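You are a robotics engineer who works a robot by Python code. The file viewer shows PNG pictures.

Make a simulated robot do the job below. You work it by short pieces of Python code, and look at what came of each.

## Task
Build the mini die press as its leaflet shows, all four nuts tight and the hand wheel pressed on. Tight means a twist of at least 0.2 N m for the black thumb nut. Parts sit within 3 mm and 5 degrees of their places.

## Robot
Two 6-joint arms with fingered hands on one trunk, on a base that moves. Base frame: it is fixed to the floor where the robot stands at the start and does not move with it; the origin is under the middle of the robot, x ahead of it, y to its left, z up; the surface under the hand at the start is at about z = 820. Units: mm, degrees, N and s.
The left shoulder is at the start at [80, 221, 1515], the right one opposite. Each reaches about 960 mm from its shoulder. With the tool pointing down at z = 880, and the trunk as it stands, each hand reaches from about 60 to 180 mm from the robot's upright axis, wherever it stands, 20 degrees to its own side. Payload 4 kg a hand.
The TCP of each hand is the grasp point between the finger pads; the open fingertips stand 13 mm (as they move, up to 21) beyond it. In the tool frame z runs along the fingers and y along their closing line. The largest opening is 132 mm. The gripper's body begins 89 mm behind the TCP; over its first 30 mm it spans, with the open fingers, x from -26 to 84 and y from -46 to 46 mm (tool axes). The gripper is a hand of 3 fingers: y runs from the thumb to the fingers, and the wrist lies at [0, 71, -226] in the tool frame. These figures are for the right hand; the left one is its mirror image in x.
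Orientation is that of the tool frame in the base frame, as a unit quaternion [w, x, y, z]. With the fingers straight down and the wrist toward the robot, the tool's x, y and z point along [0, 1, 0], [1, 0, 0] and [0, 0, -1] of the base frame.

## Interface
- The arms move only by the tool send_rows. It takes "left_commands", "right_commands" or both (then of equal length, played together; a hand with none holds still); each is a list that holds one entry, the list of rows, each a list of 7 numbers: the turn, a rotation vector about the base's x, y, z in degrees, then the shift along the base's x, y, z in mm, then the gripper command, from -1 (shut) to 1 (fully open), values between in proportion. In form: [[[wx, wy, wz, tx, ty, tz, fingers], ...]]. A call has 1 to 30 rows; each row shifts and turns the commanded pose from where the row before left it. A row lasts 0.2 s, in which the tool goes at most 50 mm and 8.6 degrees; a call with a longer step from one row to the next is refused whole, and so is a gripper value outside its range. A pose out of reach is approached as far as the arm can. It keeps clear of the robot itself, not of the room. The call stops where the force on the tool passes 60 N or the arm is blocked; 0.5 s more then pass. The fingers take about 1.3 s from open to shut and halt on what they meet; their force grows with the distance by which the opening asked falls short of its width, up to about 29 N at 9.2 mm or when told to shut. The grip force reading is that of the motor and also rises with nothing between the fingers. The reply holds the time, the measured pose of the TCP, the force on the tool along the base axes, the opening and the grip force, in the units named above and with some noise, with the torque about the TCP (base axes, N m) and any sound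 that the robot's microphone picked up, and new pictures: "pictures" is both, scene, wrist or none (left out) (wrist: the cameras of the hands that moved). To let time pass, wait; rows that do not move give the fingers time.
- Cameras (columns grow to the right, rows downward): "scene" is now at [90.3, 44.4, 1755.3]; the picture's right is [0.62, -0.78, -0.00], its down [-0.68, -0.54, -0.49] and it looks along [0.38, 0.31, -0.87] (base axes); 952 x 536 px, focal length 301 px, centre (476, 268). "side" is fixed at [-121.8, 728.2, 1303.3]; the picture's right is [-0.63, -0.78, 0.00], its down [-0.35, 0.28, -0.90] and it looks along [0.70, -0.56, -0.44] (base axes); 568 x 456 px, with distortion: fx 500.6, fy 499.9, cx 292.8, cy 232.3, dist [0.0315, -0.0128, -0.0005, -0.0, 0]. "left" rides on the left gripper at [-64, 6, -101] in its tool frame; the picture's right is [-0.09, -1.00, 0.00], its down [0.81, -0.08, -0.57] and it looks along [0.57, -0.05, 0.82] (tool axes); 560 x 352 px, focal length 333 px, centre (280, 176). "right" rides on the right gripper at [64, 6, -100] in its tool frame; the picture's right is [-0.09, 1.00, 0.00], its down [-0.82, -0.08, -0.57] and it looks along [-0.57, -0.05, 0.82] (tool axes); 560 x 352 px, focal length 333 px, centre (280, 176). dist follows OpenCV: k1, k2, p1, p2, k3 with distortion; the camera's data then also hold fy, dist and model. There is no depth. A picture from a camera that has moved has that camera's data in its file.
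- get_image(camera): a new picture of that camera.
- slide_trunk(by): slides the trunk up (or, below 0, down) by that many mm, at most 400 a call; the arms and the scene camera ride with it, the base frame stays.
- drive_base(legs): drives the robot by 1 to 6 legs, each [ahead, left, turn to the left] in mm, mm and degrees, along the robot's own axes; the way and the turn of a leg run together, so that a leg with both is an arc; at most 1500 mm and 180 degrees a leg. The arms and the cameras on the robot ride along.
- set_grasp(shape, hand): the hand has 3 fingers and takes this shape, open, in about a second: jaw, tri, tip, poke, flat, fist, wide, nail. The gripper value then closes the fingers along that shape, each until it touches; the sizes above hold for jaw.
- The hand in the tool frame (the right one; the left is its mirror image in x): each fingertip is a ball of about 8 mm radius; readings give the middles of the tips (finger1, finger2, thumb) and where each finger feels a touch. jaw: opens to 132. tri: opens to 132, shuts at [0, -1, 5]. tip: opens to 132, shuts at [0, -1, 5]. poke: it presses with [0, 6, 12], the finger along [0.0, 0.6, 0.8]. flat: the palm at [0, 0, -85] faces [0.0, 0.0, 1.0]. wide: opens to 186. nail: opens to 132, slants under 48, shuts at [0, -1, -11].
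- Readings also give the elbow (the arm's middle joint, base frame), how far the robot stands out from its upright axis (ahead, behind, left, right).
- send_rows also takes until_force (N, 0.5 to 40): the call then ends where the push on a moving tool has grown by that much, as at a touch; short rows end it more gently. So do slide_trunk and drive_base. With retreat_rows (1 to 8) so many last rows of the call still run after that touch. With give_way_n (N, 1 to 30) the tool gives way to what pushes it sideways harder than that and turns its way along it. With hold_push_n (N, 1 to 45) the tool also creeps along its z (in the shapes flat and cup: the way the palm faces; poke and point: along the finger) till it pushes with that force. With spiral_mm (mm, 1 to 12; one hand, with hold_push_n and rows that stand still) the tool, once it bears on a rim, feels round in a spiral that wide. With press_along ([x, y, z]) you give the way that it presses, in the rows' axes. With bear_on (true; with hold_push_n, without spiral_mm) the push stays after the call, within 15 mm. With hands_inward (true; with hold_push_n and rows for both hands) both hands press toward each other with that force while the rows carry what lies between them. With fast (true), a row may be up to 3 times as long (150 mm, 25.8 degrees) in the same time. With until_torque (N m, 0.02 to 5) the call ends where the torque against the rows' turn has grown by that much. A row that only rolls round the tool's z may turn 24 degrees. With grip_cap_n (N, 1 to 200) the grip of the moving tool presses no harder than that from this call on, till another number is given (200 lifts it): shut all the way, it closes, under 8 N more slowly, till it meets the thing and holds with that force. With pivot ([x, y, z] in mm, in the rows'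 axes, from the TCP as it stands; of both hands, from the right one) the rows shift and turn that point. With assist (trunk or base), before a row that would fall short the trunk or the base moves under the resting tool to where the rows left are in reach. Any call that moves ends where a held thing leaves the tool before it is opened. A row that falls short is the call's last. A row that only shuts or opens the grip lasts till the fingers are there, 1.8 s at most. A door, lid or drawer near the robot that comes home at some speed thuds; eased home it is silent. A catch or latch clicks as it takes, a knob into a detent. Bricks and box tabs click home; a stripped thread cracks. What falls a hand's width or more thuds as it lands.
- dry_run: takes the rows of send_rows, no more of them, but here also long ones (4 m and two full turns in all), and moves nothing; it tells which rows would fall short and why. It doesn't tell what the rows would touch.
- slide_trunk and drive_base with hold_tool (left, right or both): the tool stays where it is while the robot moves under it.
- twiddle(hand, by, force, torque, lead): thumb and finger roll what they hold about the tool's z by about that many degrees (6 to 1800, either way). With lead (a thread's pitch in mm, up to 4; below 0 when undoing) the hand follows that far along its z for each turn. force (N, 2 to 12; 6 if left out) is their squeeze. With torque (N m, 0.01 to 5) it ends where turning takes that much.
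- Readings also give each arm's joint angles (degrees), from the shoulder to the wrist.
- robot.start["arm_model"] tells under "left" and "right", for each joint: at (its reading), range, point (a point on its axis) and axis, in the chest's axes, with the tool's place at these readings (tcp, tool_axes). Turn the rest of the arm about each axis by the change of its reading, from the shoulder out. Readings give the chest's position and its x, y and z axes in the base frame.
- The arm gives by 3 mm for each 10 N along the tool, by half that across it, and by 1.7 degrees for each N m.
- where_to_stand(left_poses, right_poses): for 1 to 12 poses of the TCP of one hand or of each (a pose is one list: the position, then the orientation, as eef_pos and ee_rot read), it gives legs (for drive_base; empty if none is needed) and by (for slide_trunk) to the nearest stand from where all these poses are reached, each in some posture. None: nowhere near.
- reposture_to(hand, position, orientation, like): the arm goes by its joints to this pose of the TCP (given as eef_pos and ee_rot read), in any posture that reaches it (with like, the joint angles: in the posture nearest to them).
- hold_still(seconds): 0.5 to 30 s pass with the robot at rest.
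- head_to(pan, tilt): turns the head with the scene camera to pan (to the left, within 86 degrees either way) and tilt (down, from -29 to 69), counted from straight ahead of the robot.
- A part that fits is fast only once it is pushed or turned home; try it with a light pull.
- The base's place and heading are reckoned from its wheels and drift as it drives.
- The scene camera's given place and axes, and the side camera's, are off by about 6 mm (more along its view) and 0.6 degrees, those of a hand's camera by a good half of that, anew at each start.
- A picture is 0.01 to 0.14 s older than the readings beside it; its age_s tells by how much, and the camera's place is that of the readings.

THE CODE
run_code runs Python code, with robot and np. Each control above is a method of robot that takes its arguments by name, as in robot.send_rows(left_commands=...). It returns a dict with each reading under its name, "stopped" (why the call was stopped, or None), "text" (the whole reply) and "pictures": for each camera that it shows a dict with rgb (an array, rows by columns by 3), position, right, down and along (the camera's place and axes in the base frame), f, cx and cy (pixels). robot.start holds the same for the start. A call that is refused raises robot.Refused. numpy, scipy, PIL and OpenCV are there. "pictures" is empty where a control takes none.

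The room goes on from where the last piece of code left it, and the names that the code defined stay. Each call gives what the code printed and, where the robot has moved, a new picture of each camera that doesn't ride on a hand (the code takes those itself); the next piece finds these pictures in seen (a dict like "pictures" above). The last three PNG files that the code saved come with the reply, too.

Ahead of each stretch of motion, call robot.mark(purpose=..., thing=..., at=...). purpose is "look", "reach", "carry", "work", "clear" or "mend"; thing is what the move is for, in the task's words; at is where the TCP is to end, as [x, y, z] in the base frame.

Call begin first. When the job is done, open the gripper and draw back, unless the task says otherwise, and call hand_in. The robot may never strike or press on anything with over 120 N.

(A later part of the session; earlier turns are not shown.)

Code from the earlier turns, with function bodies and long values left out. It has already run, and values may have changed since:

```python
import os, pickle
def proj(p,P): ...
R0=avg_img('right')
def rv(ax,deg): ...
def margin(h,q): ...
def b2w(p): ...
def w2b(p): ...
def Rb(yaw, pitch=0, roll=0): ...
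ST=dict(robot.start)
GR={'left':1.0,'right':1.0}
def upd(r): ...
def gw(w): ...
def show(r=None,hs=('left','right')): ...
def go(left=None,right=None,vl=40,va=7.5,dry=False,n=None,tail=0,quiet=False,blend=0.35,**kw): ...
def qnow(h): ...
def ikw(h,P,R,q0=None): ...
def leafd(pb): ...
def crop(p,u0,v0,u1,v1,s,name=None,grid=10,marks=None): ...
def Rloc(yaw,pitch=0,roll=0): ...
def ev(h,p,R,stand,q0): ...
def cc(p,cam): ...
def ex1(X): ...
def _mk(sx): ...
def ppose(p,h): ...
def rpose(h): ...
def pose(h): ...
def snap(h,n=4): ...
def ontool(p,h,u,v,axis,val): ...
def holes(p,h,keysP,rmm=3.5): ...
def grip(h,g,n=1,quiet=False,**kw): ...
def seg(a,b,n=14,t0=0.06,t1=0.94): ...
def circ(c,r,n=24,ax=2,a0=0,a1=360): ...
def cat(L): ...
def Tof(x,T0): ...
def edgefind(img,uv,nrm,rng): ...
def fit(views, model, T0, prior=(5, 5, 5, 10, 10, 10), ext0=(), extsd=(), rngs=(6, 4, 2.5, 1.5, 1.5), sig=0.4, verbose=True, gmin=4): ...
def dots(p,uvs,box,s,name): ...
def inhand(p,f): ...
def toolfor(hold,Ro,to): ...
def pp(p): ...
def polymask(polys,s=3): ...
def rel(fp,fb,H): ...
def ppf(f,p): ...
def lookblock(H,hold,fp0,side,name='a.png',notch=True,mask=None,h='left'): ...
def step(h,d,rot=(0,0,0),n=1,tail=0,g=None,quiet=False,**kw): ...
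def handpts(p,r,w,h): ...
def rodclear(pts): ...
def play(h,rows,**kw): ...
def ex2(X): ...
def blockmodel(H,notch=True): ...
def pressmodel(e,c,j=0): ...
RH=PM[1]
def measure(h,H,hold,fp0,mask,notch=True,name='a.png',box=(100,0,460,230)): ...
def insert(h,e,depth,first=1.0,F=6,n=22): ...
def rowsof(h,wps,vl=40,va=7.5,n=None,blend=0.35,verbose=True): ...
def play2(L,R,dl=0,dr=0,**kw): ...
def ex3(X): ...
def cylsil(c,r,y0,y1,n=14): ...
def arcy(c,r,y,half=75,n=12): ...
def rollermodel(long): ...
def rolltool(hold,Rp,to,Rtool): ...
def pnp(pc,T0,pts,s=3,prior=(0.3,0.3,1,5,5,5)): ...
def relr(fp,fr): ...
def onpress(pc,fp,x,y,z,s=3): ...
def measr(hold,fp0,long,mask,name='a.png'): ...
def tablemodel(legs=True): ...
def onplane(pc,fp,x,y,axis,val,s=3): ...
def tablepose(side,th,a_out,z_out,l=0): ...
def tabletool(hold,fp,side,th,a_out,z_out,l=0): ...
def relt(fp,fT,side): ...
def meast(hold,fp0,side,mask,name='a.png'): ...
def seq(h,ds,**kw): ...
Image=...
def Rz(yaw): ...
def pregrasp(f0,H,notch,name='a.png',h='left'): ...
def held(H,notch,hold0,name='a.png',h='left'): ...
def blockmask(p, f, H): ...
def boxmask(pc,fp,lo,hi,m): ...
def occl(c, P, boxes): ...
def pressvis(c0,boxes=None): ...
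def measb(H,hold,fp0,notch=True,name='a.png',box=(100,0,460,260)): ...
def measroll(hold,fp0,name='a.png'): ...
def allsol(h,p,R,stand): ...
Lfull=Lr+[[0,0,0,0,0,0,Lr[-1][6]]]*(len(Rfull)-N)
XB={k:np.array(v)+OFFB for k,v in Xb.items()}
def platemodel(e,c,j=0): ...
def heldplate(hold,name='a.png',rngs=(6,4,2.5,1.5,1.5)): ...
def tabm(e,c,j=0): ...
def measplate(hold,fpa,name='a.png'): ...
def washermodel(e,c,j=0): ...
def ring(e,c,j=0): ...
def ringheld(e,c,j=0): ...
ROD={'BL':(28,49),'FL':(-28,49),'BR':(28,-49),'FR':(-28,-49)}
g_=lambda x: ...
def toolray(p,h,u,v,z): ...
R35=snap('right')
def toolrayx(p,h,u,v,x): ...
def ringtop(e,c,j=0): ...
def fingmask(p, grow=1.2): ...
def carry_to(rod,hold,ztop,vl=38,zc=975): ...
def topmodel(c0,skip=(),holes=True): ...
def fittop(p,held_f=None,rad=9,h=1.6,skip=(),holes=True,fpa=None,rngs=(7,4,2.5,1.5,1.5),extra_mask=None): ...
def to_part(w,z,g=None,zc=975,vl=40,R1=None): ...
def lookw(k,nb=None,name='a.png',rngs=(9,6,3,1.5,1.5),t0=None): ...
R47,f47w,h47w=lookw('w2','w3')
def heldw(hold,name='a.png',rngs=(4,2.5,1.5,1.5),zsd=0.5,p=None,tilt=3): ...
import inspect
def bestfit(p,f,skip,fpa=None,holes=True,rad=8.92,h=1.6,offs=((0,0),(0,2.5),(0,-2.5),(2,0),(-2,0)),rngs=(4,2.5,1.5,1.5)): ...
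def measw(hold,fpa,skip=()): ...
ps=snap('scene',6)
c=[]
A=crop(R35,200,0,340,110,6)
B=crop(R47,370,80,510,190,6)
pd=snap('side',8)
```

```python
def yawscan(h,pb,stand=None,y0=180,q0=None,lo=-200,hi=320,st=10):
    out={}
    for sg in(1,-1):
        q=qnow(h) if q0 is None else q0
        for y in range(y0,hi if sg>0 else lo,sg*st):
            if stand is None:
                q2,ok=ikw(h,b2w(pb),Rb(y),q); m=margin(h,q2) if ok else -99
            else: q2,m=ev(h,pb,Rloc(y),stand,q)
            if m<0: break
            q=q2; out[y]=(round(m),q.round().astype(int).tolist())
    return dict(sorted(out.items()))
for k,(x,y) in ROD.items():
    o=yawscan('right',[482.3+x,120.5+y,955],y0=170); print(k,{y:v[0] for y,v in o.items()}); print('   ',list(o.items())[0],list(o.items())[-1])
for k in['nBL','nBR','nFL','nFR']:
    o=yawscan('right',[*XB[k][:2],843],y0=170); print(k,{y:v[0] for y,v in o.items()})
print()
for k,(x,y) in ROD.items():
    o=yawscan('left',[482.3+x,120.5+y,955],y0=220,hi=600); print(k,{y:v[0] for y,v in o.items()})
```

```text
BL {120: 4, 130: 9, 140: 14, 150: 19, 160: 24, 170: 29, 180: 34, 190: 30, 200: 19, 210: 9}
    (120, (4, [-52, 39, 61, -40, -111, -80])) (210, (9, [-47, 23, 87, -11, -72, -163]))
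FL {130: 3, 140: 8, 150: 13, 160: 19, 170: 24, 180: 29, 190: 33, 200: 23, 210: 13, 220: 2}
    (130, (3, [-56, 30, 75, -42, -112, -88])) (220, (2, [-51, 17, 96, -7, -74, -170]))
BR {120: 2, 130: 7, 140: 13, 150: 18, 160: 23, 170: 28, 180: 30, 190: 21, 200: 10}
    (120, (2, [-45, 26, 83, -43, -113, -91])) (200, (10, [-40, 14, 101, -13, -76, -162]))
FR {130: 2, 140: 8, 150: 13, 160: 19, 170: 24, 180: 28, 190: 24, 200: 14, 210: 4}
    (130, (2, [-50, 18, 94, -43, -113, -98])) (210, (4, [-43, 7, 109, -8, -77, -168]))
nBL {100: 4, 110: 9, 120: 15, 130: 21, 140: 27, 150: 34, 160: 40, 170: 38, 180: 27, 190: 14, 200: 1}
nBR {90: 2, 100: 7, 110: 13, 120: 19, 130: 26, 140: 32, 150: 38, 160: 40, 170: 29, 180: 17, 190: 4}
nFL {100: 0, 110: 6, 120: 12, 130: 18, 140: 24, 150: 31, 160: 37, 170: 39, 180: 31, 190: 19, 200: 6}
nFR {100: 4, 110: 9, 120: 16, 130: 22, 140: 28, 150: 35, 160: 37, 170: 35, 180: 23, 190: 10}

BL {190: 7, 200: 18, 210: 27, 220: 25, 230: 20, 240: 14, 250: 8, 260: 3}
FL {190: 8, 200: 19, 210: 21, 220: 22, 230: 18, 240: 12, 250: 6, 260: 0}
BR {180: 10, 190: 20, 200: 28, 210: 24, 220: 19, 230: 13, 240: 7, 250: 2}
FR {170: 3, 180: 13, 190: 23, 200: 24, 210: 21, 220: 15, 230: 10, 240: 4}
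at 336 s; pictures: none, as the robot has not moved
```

```python
C=np.array(ST['chest axes']).T; hd=np.degrees(np.arctan2(w2b(C[:,0])[1],w2b(C[:,0])[0])); cb=w2b(np.array(ST['chest position'])); print(hd,cb)
a0,l0=(cb-rv([0,0,1],hd)@[9,1,0])[:2]; print(a0,l0)
for dz in(-85,-50,-20,10,40,80):
    s=(a0,l0,hd,dz); r=[]
    for k,(x,y) in ROD.items():
        o=yawscan('right',[482.3+x,120.5+y,952],stand=s,y0=170); ys=[y for y,v in o.items() if v[0]>=3]; r.append((k,(min(ys),max(ys)) if ys else None))
    for k in['nBL','nBR','nFL','nFR']:
        o=yawscan('right',[*XB[k][:2],843],stand=s,y0=160); ys=[y for y,v in o.items() if v[0]>=3]; r.append((k,(min(ys),max(ys)) if ys else None))
    o=yawscan('right',[*XB['wh'][:2],860],stand=s,y0=160); ys=[y for y,v in o.items() if v[0]>=3]; r.append(('wh',(min(ys),max(ys)) if ys else None))
    print(dz,r)
```

```text
-0.4458944787166261 [  17.07  -18.95 1429.9 ]
8.059331227477566 -19.881787979964074
-85 [('BL', (120, 210)), ('FL', (130, 210)), ('BR', (130, 200)), ('FR', (130, 210)), ('nBL', (100, 190)), ('nBR', (100, 190)), ('nFL', (110, 200)), ('nFR', (100, 190)), ('wh', (70, 180))]
-50 [('BL', (110, 210)), ('FL', (120, 210)), ('BR', (120, 200)), ('FR', (130, 210)), ('nBL', (90, 190)), ('nBR', (90, 190)), ('nFL', (100, 200)), ('nFR', (90, 190)), ('wh', (50, 180))]
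-20 [('BL', (80, 210)), ('FL', (120, 220)), ('BR', (110, 200)), ('FR', (120, 210)), ('nBL', (80, 190)), ('nBR', (80, 190)), ('nFL', (90, 200)), ('nFR', (90, 190)), ('wh', (80, 180))]
10 [('BL', (100, 210)), ('FL', (100, 220)), ('BR', (100, 200)), ('FR', (110, 210)), ('nBL', (60, 200)), ('nBR', (60, 190)), ('nFL', (80, 200)), ('nFR', (70, 190)), ('wh', (100, 190))]
40 [('BL', (120, 210)), ('FL', (80, 220)), ('BR', (80, 200)), ('FR', (100, 210)), ('nBL', (-140, 200)), ('nBR', (-150, 190)), ('nFL', (-140, 200)), ('nFR', (60, 190)), ('wh', (120, 190))]
80 [('BL', (140, 210)), ('FL', (110, 220)), ('BR', (70, 210)), ('FR', (80, 210)), ('nBL', (50, 200)), ('nBR', (-150, 190)), ('nFL', (-140, 200)), ('nFR', (-150, 190)), ('wh', (150, 190))]
at 336 s; pictures: none, as the robot has not moved
```

```python
NM=[12.4,3.7]
def poly12(r,z,n=3,ks=range(12)):
    return [seg([r*np.cos(np.radians(30*k)),r*np.sin(np.radians(30*k)),z],[r*np.cos(np.radians(30*k+30)),r*np.sin(np.radians(30*k+30)),z],n,0.2,0.8) for k in ks]
def nuttop(e,c,j=0):
    r,rh=e if len(e) else NM
    return cat(poly12(r,0,4)+[circ([0,0,0],rh,16)])
def fitnut(pc,t0,R0_=None,prior=(0.3,0.3,15,3,3,2),ext=False,rngs=(6,4,2.5,1.5,1.5),phs=(0,10,20)):
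    import io,contextlib,re
    best=None
    for ph in phs:
        s=io.StringIO(); R_=(Rz(0) if R0_ is None else R0_)@rv([0,0,1],ph)
        with contextlib.redirect_stdout(s): g=fit([pc],nuttop,(R_,t0),prior=prior,rngs=rngs,gmin=2.5,**(dict(ext0=NM,extsd=(1,1)) if ext else {}))
        m=re.search(r'fit n (\d+) med ([\d.]+) inl ([\d.]+)',s.getvalue()); sc=int(m[1])*float(m[3])-20*float(m[2])
        if best is None or sc>best[0]: best=(sc,g,s.getvalue())
    print(best[2].strip()); return best[1]
for k in('R35','R34'):
    v=globals()[k]; f=fitnut(cc(v,'right'),b2w(XB['nBL']),ext=True,prior=(0.3,0.3,15,3,3,0.3)); print(w2b(f['t']),f['ext'])
dots(v,f['uv'],(200,0,340,110),8,'a.png')
```

```text
fit n 50 med 0.11 inl 0.9 x [ 0.02 -0.03 10.63  0.31  1.14  0.01 12.95  3.64] sd [0.3  0.3  1.   0.04 0.07 0.3  0.05 0.08]
[472.51 -52.16 842.38] [12.95  3.64]
fit n 52 med 0.13 inl 0.92 x [ 0.06 -0.02 10.11 -0.24  0.27  0.   12.77  3.43] sd [0.31 0.3  1.12 0.04 0.07 0.3  0.04 0.08]
[472.29 -53.16 842.38] [12.77  3.43]
at 336 s; pictures: a.png
```

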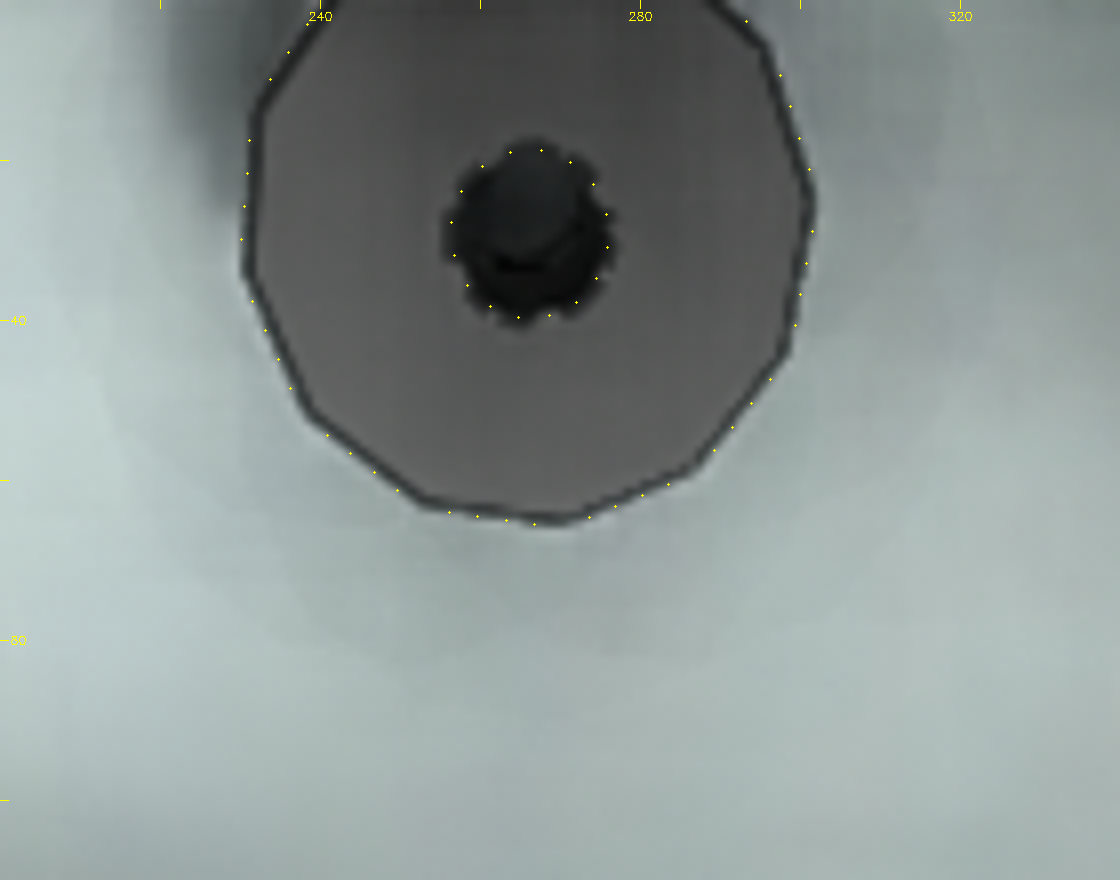

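```python
NM=[12.9,3.55]
w=np.array([472.4,-52.7,842.4])
robot.mark(purpose='reach',thing='first thumb nut',at=[float(x) for x in b2w(w+[0,0,1.2])])
P,R=pose('right'); b=w2b(P); R1=Rb(175.4)
wp=[(b2w([b[0],b[1],966]),R),(b2w([461,22,962]),R1),(b2w([w[0],w[1],900]),R1),(b2w([w[0],w[1],880]),R1)]
rows,S,m=rowsof('right',wp); print([w2b(s[0]).round().tolist() for s in S])
go(right=wp)
r=upd(robot.set_grasp(shape='tip',hand='right')); GR['right']=1; show(r,['right'])
p=snap('right'); pc=cc(p,'right'); pc['mask']=fingmask(p,1); NF={}; uv=[]
for k in['nBL','nBR','nFL','nFR']:
    f=fitnut(pc,b2w(XB[k]),prior=(0.2,0.2,15,3,3,2)); NF[k]=f; x=w2b(f['R'][:,0]); print(k,w2b(f['t']),'phase',np.degrees(np.arctan2(x[1],x[0]))%30,inhand(p,f)[1]); uv+=f['uv']
dots(p,uv,(100,0,520,260),3.5,'a.png')
for n in('b.png','c.png'): os.remove(n)
```

```text
right 7 min margin 27 q [ -33.   -2.  107.  -24.  -73. -143.]
[[454.0, 74.0, 942.0], [454.0, 74.0, 958.0], [458.0, 47.0, 964.0], [462.0, 15.0, 955.0], [466.0, -13.0, 933.0], [470.0, -40.0, 911.0], [472.0, -53.0, 891.0], [472.0, -53.0, 880.0]]
right b [470.12 -52.67 879.51] yaw 175.6 z [0.003, -0.004, -1.0] F [-0.44  0.65  0.1 ] T [-0.01 -0.01 -0.01] w 26.6 g 0.0 q [-33, -3, 108, -24, -73, -143]
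  | right joints allow a turn about the tool's z of: [70.0, -20.0]
right b [470.42 -52.96 879.61] yaw 175.6 z [0.003, -0.004, -1.0] F [ 0.11 -0.34  0.  ] T [-0.01  0.    0.01] w 130.0 g 0.0 q [-33, -3, 108, -24, -73, -143]
fit n 64 med 0.18 inl 0.91 x [-0.04 -0.01  0.79 -0.04  2.3  -1.86] sd [0.21 0.2  1.49 0.07 0.23 0.49]
nBL [472.57 -51.03 840.51] phase 0.7923797789741877 [-2.22 -1.85 39.09]
fit n 11 med 0.06 inl 1.0 x [ 0.    0.   -0.    0.16  1.26 -0.  ] sd [0.2  0.2  1.8  0.3  0.26 1.93]
nBR [ 476.83 -113.84  842.38] phase 29.99553226949751 [ 60.08 -10.96  37.47]
fit n 64 med 0.21 inl 0.81 x [-0.05 -0.04 -9.55 -0.37  2.11 -1.87] sd [0.22 0.21 1.47 0.11 0.24 0.49]
nFL [420.04 -53.79 840.49] phase 0.4468206777885097 [ 4.58 50.31 38.95]
numpy/_core/fromnumeric.py:3860: RuntimeWarning: Mean of empty slice.
  return _methods._mean(a, axis=axis, dtype=dtype,
numpy/_core/_methods.py:144: RuntimeWarning: invalid value encountered in scalar divide
  ret = ret.dtype.type(ret / rcount)
code31:39: RuntimeWarning: Mean of empty slice.
  if verbose: print('fit n',len(r),'med',round(np.median(np.abs(r)),2),'inl',round((np.abs(r)<0.7).mean(),2),'x',x,'sd',cov)
Traceback (most recent call last):
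  File "code206", line 11, in <module>
    f=fitnut(pc,b2w(XB[k]),prior=(0.2,0.2,15,3,3,2)); NF[k]=f; x=w2b(f['R'][:,0]); print(k,w2b(f['t']),'phase',np.degrees(np.arctan2(x[1],x[0]))%30,inhand(p,f)[1]); uv+=f['uv']
  File "code205", line 14, in fitnut
    m=re.search(r'fit n (\d+) med ([\d.]+) inl ([\d.]+)',s.getvalue()); sc=int(m[1])*float(m[3])-20*float(m[2])
                                                                               ~^^^
TypeError: 'NoneType' object is not subscriptable
at 339 s; pictures: scene, side
```

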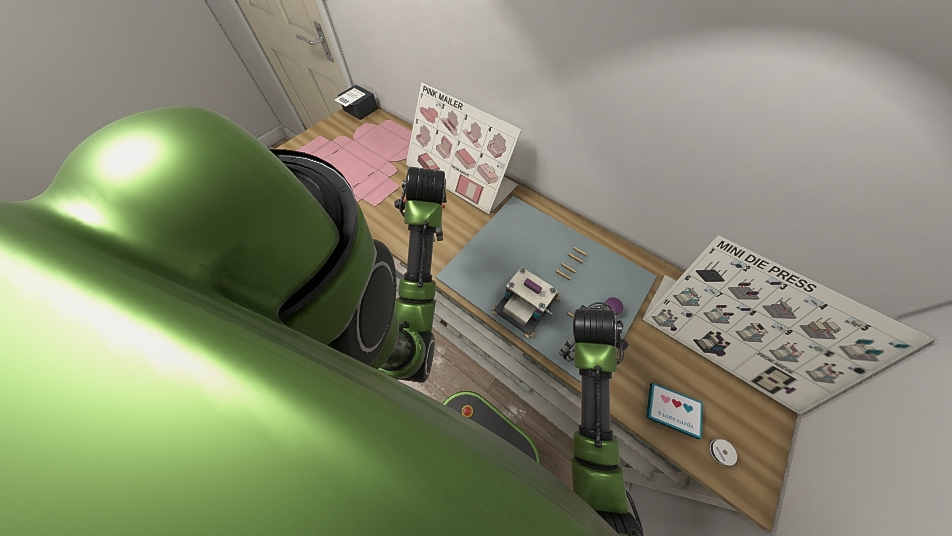

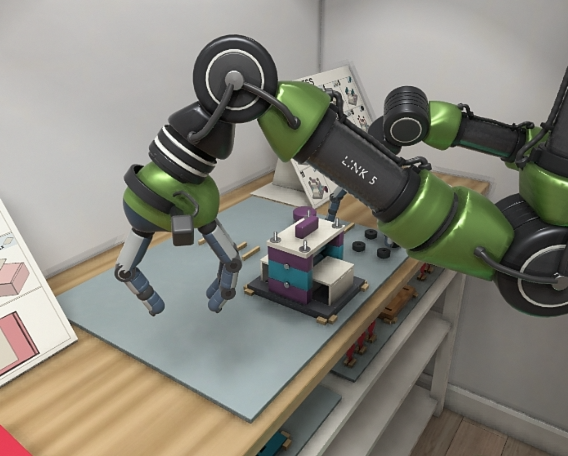

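```python
dots(p,uv,(200,0,470,160),5.5,'a.png')
for n in('b.png','c.png'):
    if os.path.exists(n): os.remove(n)
```

```text
at 339 s; pictures: a.png
```

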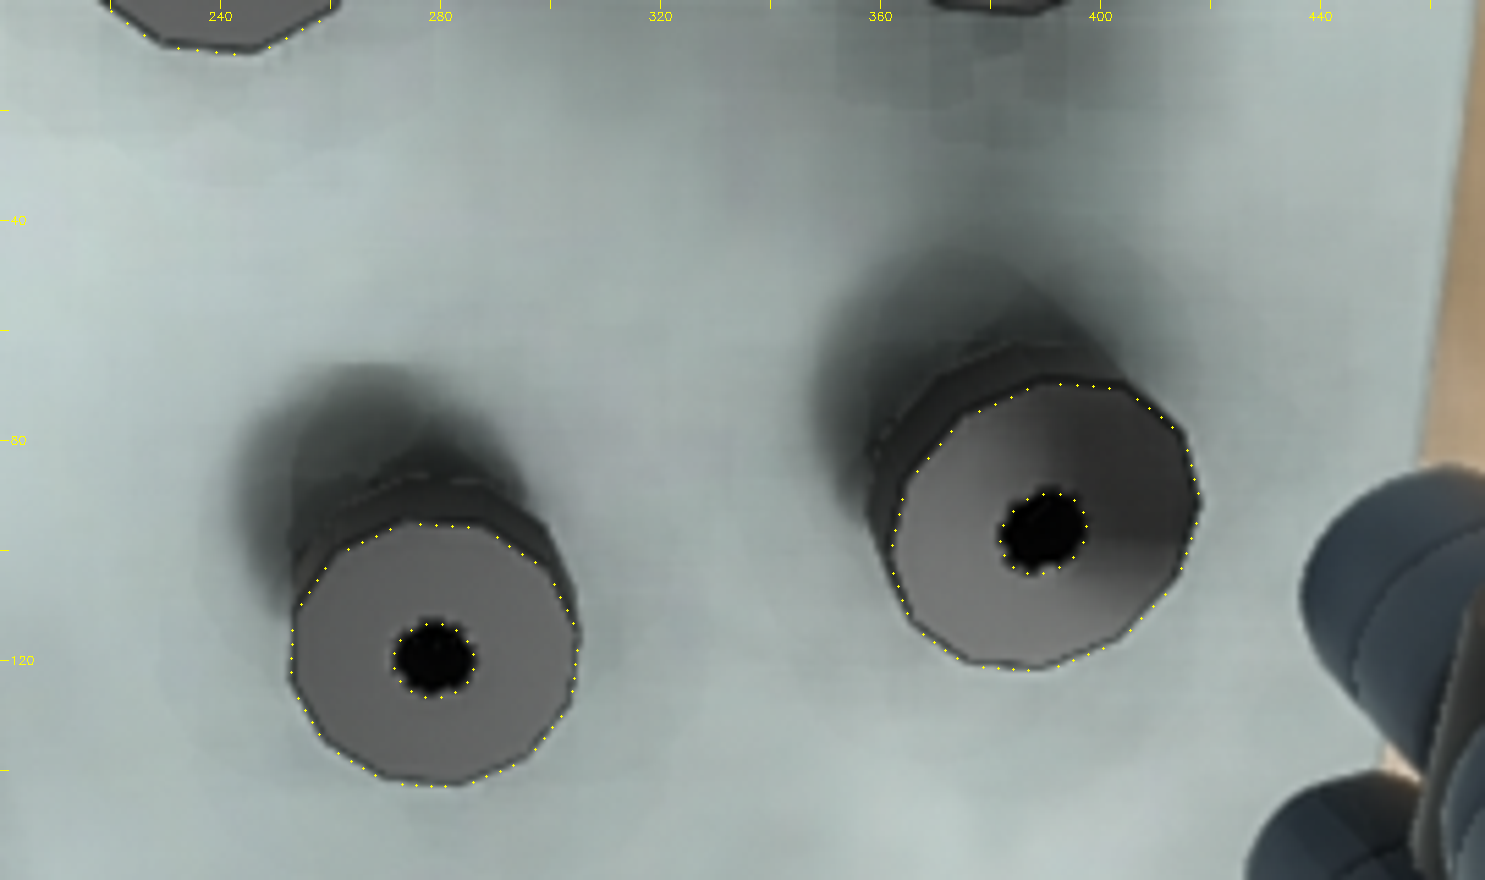

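```python
NM=[12.9,3.55,0.45,9.0]
def nutmod(c0,low=True):
    vis=[k for k in range(12) if np.cos(np.radians(30*k+15))*c0[0]+np.sin(np.radians(30*k+15))*c0[1]>14]
    hid=[k for k in range(12) if k not in vis]
    def m(e,c,j=0):
        r,rh,ch,H=e if len(e) else NM
        return cat(poly12(r-ch,0,4,vis)+poly12(r,-ch,4,hid)+[circ([0,0,0],rh,16)]+(poly12(r,-H,3,vis) if low else []))
    return m
f=NF['nBL']; g=fit([pc],nutmod(f['R'].T@(pc['position']-f['t']),False),(f['R'],f['t']),prior=(0.2,0.2,3,3,3,3),rngs=(2,1.5,1.5),gmin=2.5); print(w2b(g['t']))
f=NF['nFL']; g2=fit([pc],nutmod(f['R'].T@(pc['position']-f['t']),False),(f['R'],f['t']),prior=(0.2,0.2,3,3,3,3),rngs=(2,1.5,1.5),gmin=2.5); print(w2b(g2['t']))
def pl(f,r,z): return proj(pc,np.array([[r*np.cos(np.radians(30*k)),r*np.sin(np.radians(30*k)),z] for k in range(13)])@f['R'].T+f['t'])
im=np.clip((p['rgb']/255.)**0.55*290,0,255).astype(np.uint8)
A=crop(im,240,60,440,150,8,None,marks=[pl(x,12.9,-9) for x in(g,g2)]+[pl(x,7,-15) for x in(g,g2)])
B=crop(im,240,60,440,150,8,None); Image.fromarray(np.vstack([A,B])).save('a.png')
```

```text
fit n 64 med 0.18 inl 0.86 x [ 0.09 -0.03 -0.33 -0.37 -1.54  3.02] sd [0.26 0.2  1.26 0.07 0.21 0.44]
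[472.22 -52.57 843.53]
fit n 64 med 0.23 inl 0.81 x [ 0.07  0.01 -0.76  0.81 -1.46  2.96] sd [0.23 0.2  1.34 0.13 0.22 0.47]
[420.86 -55.24 843.44]
at 339 s; pictures: a.png
```

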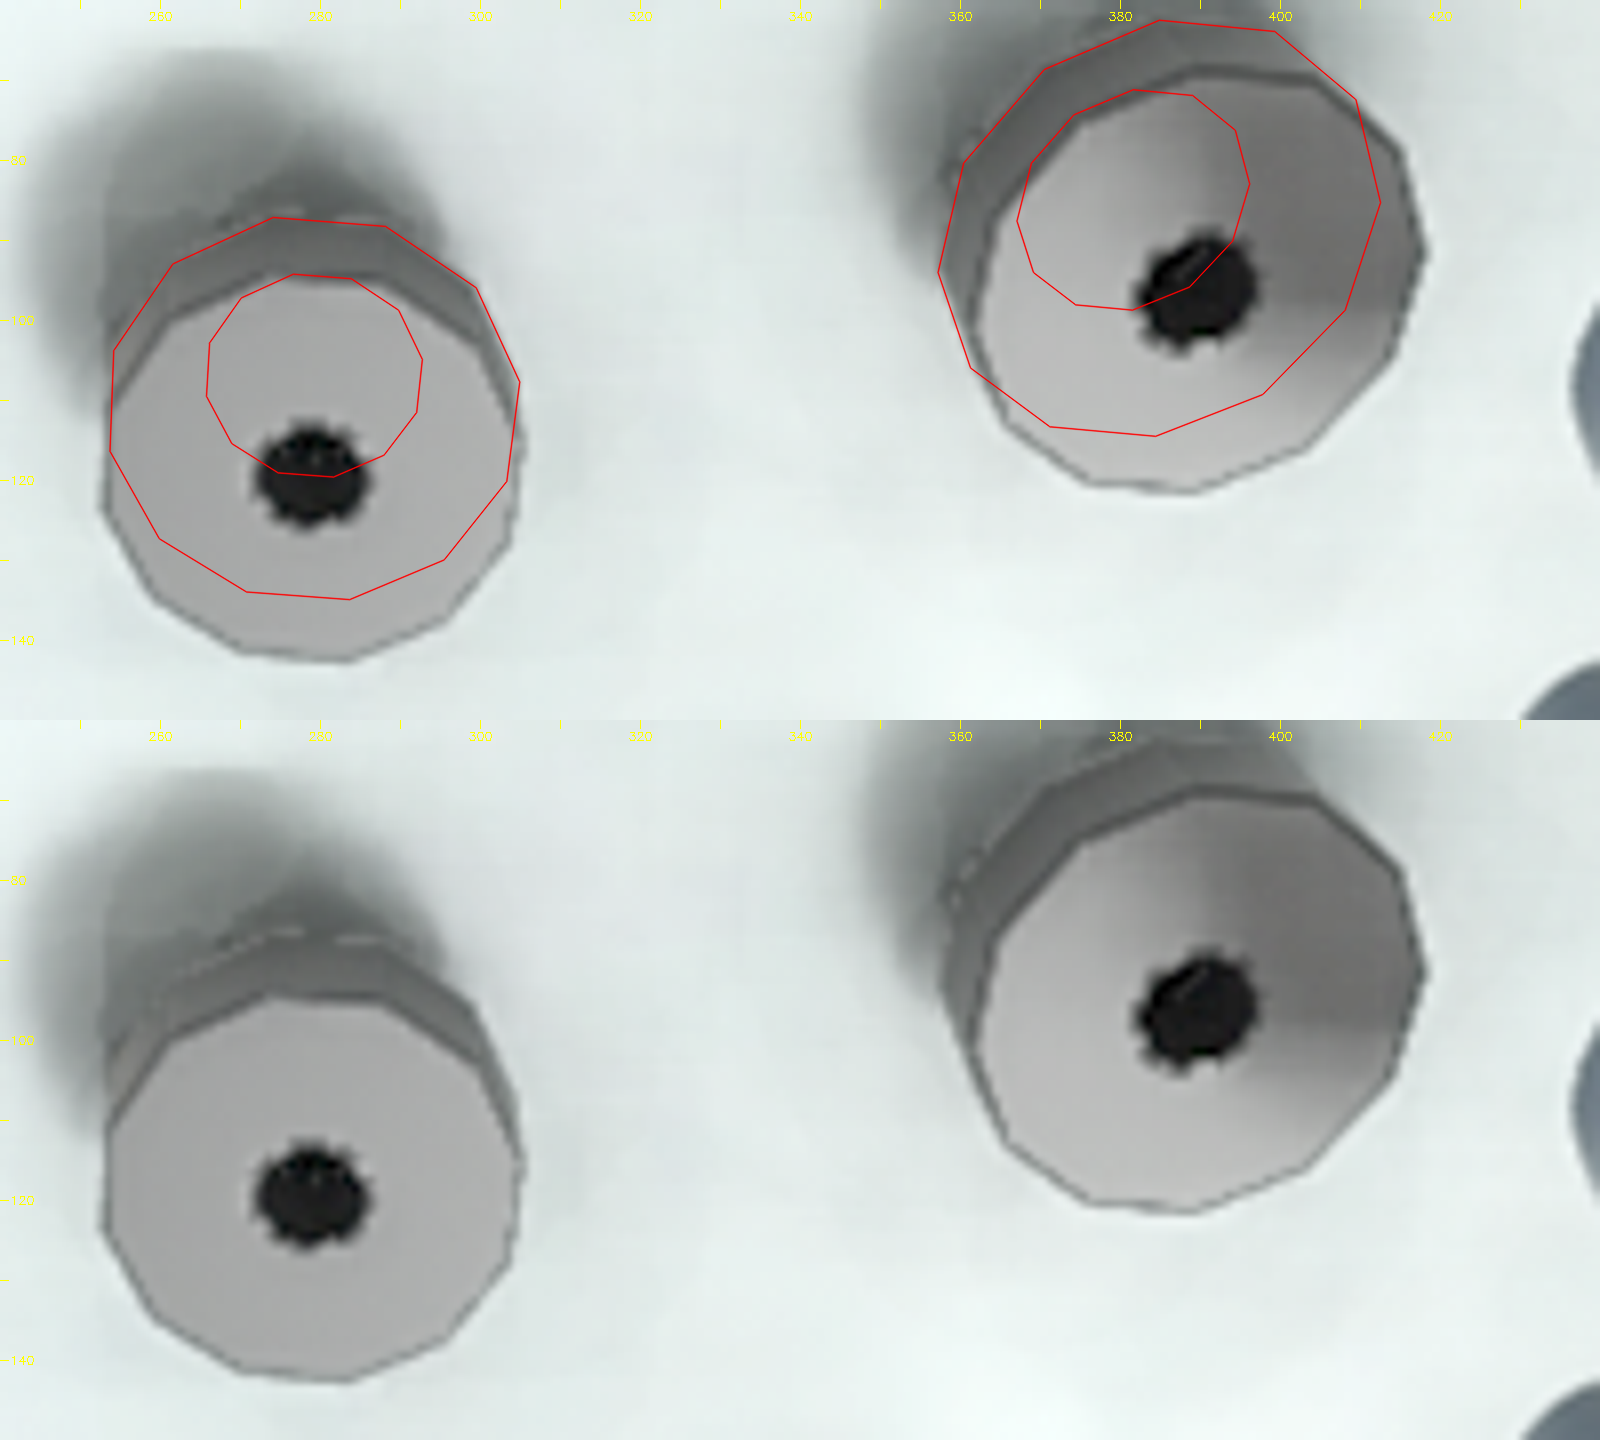

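```python
NM=[12.9,3.55,0.3,10.0]
def lookn(t0,R0_=None,name='a.png',prior=(0.2,0.2,10,3,3,2),rngs=(5,3,2,1.5,1.5),phs=(0,),p=None,box=(200,90,380,230)):
    import io,contextlib,re
    p=p or snap('right'); pc=cc(p,'right'); pc['mask']=fingmask(p,0.5); best=None
    for ph in phs:
        R_=(Rz(0) if R0_ is None else R0_)@rv([0,0,1],ph); s=io.StringIO()
        with contextlib.redirect_stdout(s): g=fit([pc],nutmod(R_.T@(pc['position']-t0),False),(R_,t0),prior=prior,rngs=rngs,gmin=2.5)
        m=re.search(r'fit n (\d+) med ([\d.]+) inl ([\d.]+)',s.getvalue()); sc=int(m[1])*float(m[3])-20*float(m[2]) if m else -99
        if best is None or sc>best[0]: best=(sc,g,s.getvalue())
    f=best[1]; hh=inhand(p,f); x=w2b(f['R'][:,0]); print(best[2].strip()); print('nut',w2b(f['t']),'in hand',hh[1],'normal',w2b(f['R'][:,2]),'phase %.1f'%(np.degrees(np.arctan2(x[1],x[0]))%30))
    if name: dots(p,f['uv'],box,7,name)
    return p,f,hh
p,f,hh=lookn(g['t'],p=p,name=None)
NW=np.array([0,1.45,1.0]); R1=Rb(165.4); Pg=f['t']-R1@NW; print(w2b(Pg))
P,R=pose('right')
rows=[]
wp=[(Pg+[0,0,24],R1,gw(30))]
rows1,S,m=rowsof('right',wp,n=4)
rows=rows1+[[0,0,0,0,0,dz,gw(30)] for dz in(-2,-6,-7,-5,-3,-1)]+[[0,0,0,0,0,0,gw(30)]]
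r=play('right',rows); show(r,['right']); print(ST['right_fingertips'])
p,f,hh=lookn(f['t'])
```

```text
fit n 64 med 0.16 inl 0.88 x [ 0.02 -0.02  0.58  0.1   0.46 -0.88] sd [0.2  0.2  1.32 0.06 0.2  0.41]
nut [472.33 -52.11 842.65] in hand [-1.11 -1.7  36.96] normal [-0. -0.  1.] phase 0.6
[473.73 -52.48 843.65]
right 4 min margin 30 q [ -34.   -1.  104.  -30.  -76. -131.]
right b [473.85 -55.06 844.88] yaw 165.5 z [-0.004, 0.001, -1.0] F [ 0.08 -0.44 -0.2 ] T [ 0.03 -0.03  0.04] w 29.2 g 0.2 q [-34, -2, 101, -30, -72, -130]
[[11.8, 23.1, 4.9], [-11.5, 23.7, 5.1], [0.8, -24.4, 4.0]]
fit n 64 med 0.23 inl 0.77 x [ 0.07 -0.04  0.4   0.17 -0.78 -0.21] sd [0.23 0.2  1.31 0.09 0.2  0.34]
nut [472.5  -52.89 842.44] in hand [-1.76  1.84  2.44] normal [-0. -0.  1.] phase 0.4
at 341 s; pictures: scene, side, a.png
```

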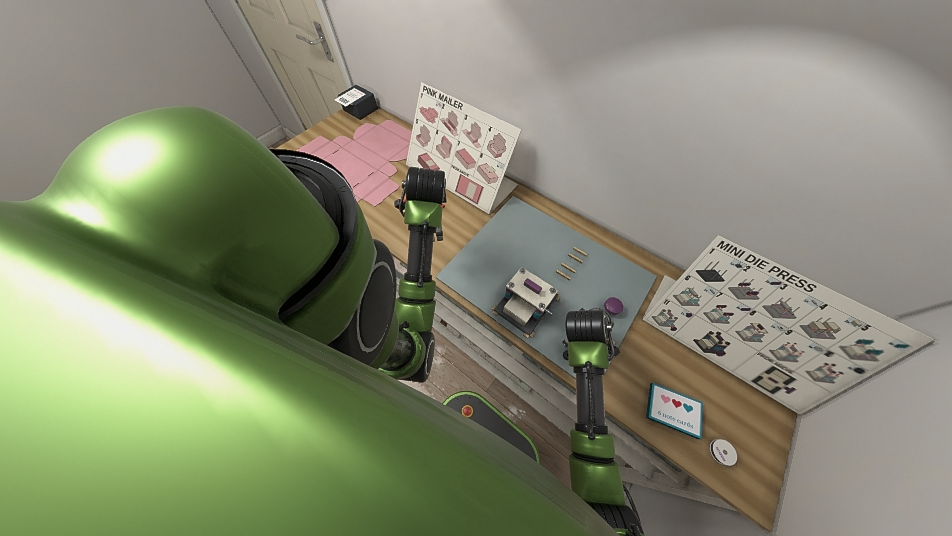

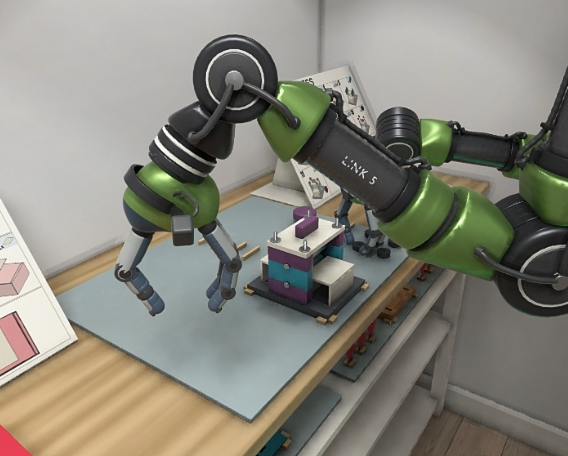

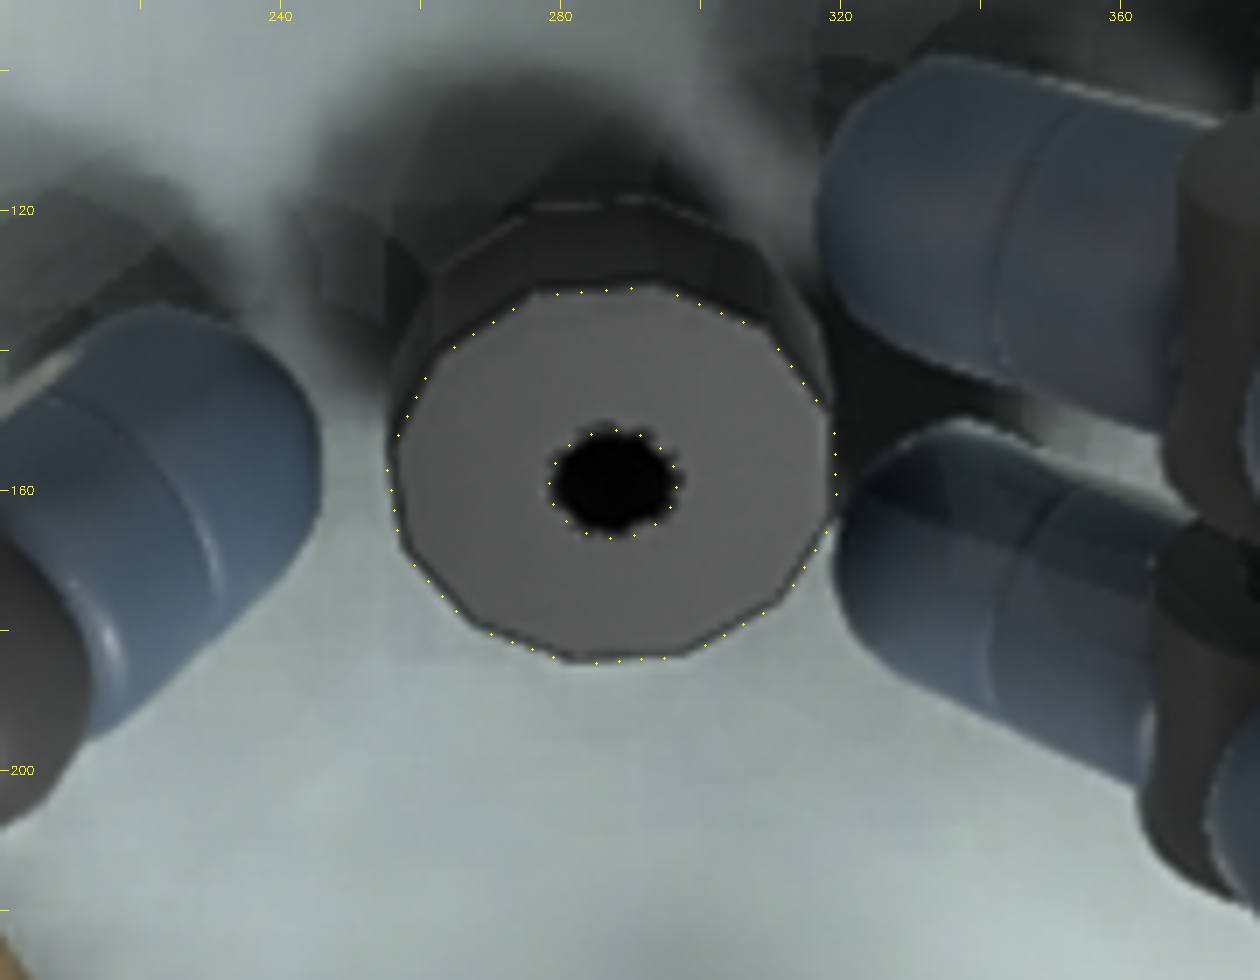

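```python
NW=np.array([0,1.45,0.7]); d=w2b(p['R']@(hh[1]-NW))*[0.7,0.7,1]; print(d)
seq('right',[d/2,d/2])
p,f,hh=lookn(f['t'],name=None)
if abs(hh[1][0])<1.3 and -0.8<hh[1][2]<1.8:
    grip('right',-1,n=1,grip_cap_n=8)
    p,f,hn=lookn(f['t'],prior=(3,3,10,3,3,1))
```

```text
[ 0.04  1.26 -1.74]
right b [475.74 -53.73 844.05] yaw 165.6 z [-0.002, 0.002, -1.0] F [-1.1 -0.2  2.5] T [-0.01 -0.03 -0.03] w 29.6 g 0.1 q [-34, -1, 100, -30, -72, -130]
  | right_touch: [-, [-11.4, 22.8, 14.7], [-0.1, -25.6, 15.3]]
  | right joints allow a turn about the tool's z of: [70.0, -30.0]
fit n 64 med 0.19 inl 0.88 x [ 0.1  -0.04 -0.27  0.78 -0.64  0.66] sd [0.26 0.2  1.24 0.08 0.19 0.33]
nut [473.28 -53.53 843.11] in hand [0.42 2.43 0.95] normal [-0. -0.  1.] phase 29.7
right b [475.93 -53.58 844.22] yaw 165.6 z [-0.001, 0.002, -1.0] F [1.68 0.03 2.3 ] T [-0.03 -0.06 -0.02] w 16.5 g 7.7 q [-34, -1, 100, -30, -72, -130]
  | right_touch: [[6.5, 11.1, 6.7], [-6.4, 12.4, 5.6], [0.6, -15.6, 10.5]]
  | right joints allow a turn about the tool's z of: [70.0, -30.0]
[[12.5, 16.0, 6.1], [-11.9, 16.2, 5.7], [-0.2, -18.3, 4.1]]
fit n 51 med 0.15 inl 0.86 x [ 1.01 -1.35  0.9   2.37 -0.45 -1.41] sd [0.77 0.78 1.33 0.12 0.35 0.63]
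nut [475.65 -53.98 841.7 ] in hand [0.46 0.16 2.51] normal [-0.02 -0.02  1.  ] phase 0.9
at 343 s; pictures: scene, side, a.png
```

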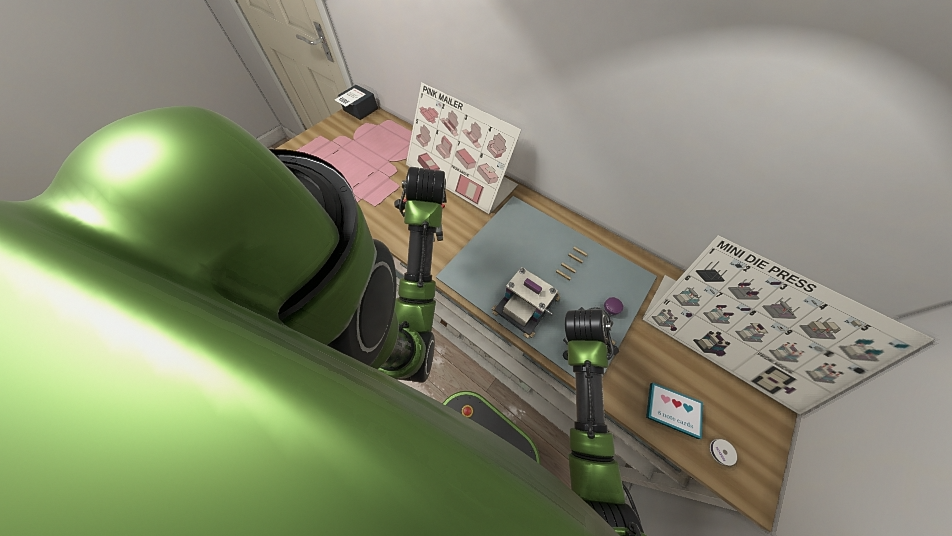

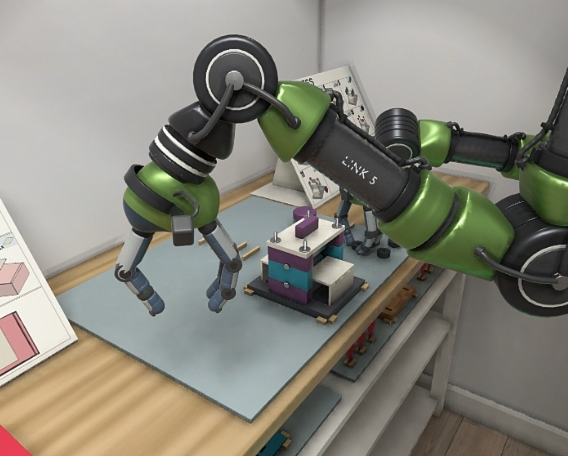

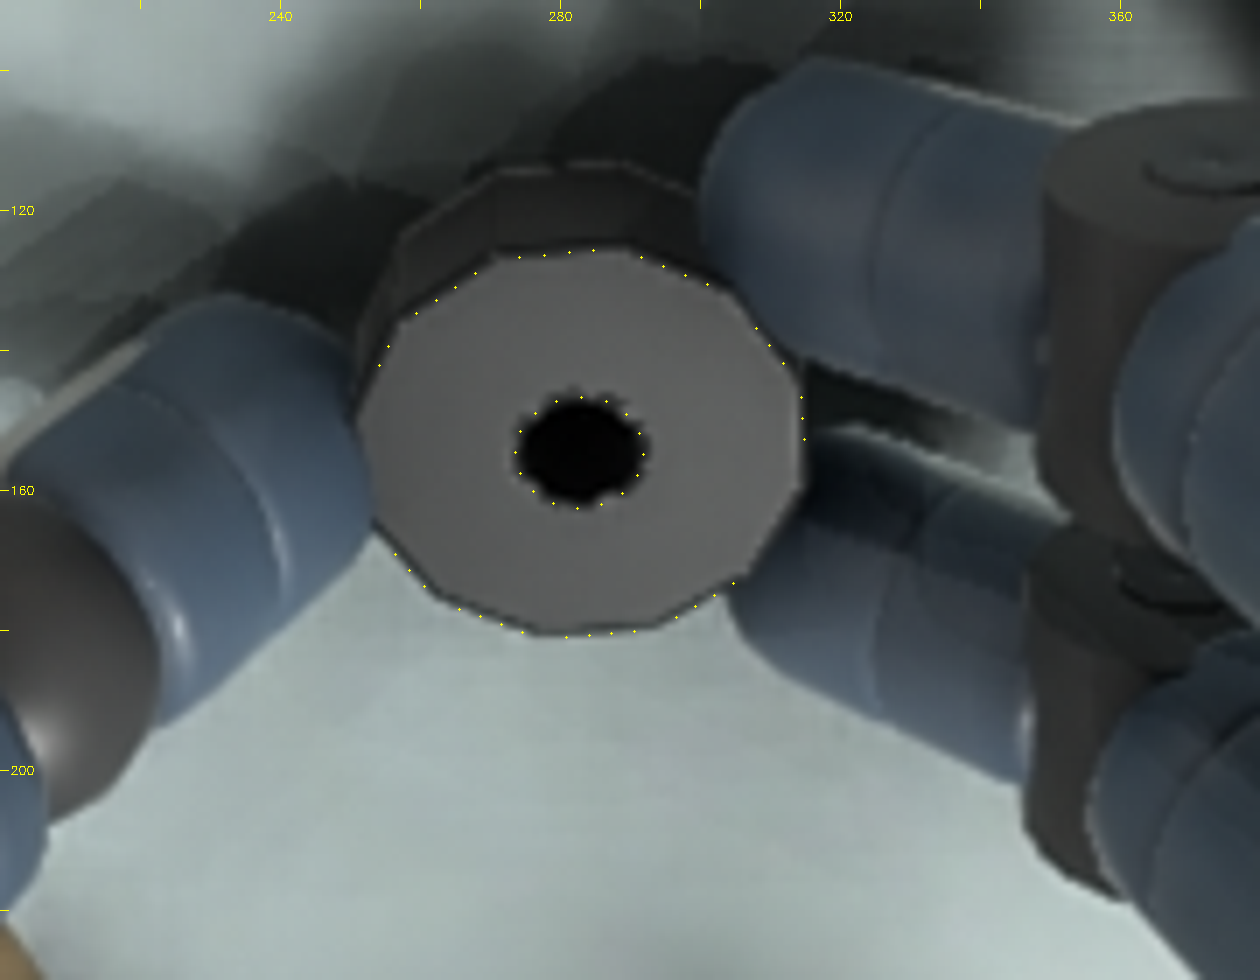

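```python
robot.mark(purpose='carry',thing='first thumb nut onto the front-right rod',at=[float(x) for x in pp([*ROD['FR'],RH+14])])
seq('right',[[0,0,3],[0,0,5],[0,0,6]])
def heldn(hn,name='a.png',prior=(3,3,6,2,2,1.5),rngs=(4,2.5,1.5,1.5)):
    p=snap('right',6); return lookn(p['P']+p['R']@hn[1],p['R']@hn[0],name=name,prior=prior,rngs=rngs,p=p)
p,f,hn=heldn(hn); print(ST['right_fingertips'])
```

```text
right b [474.15 -53.39 856.39] yaw 165.6 z [-0.004, 0.003, -1.0] F [ 0.14 -0.25 -1.1 ] T [ 0.02  0.02 -0.03] w 16.5 g 5.7 q [-34, -1, 102, -30, -74, -131]
  | right_touch: [[7.9, 12.1, 5.0], [-7.9, 11.1, 5.2], [-1.0, -9.2, 3.5]]
  | right joints allow a turn about the tool's z of: [70.0, -30.0]
fit n 44 med 0.1 inl 0.8 x [-0.18 -1.12  0.31 -1.99  0.66  1.38] sd [0.85 0.9  1.43 0.16 0.41 0.79]
nut [471.83 -53.19 855.22] in hand [0.38 2.29 1.18] normal [-0.04 -0.02  1.  ] phase 1.2
[[11.4, 17.0, 5.2], [-12.2, 12.8, 4.5], [-0.3, -16.5, 3.7]]
at 344 s; pictures: scene, side, a.png
```

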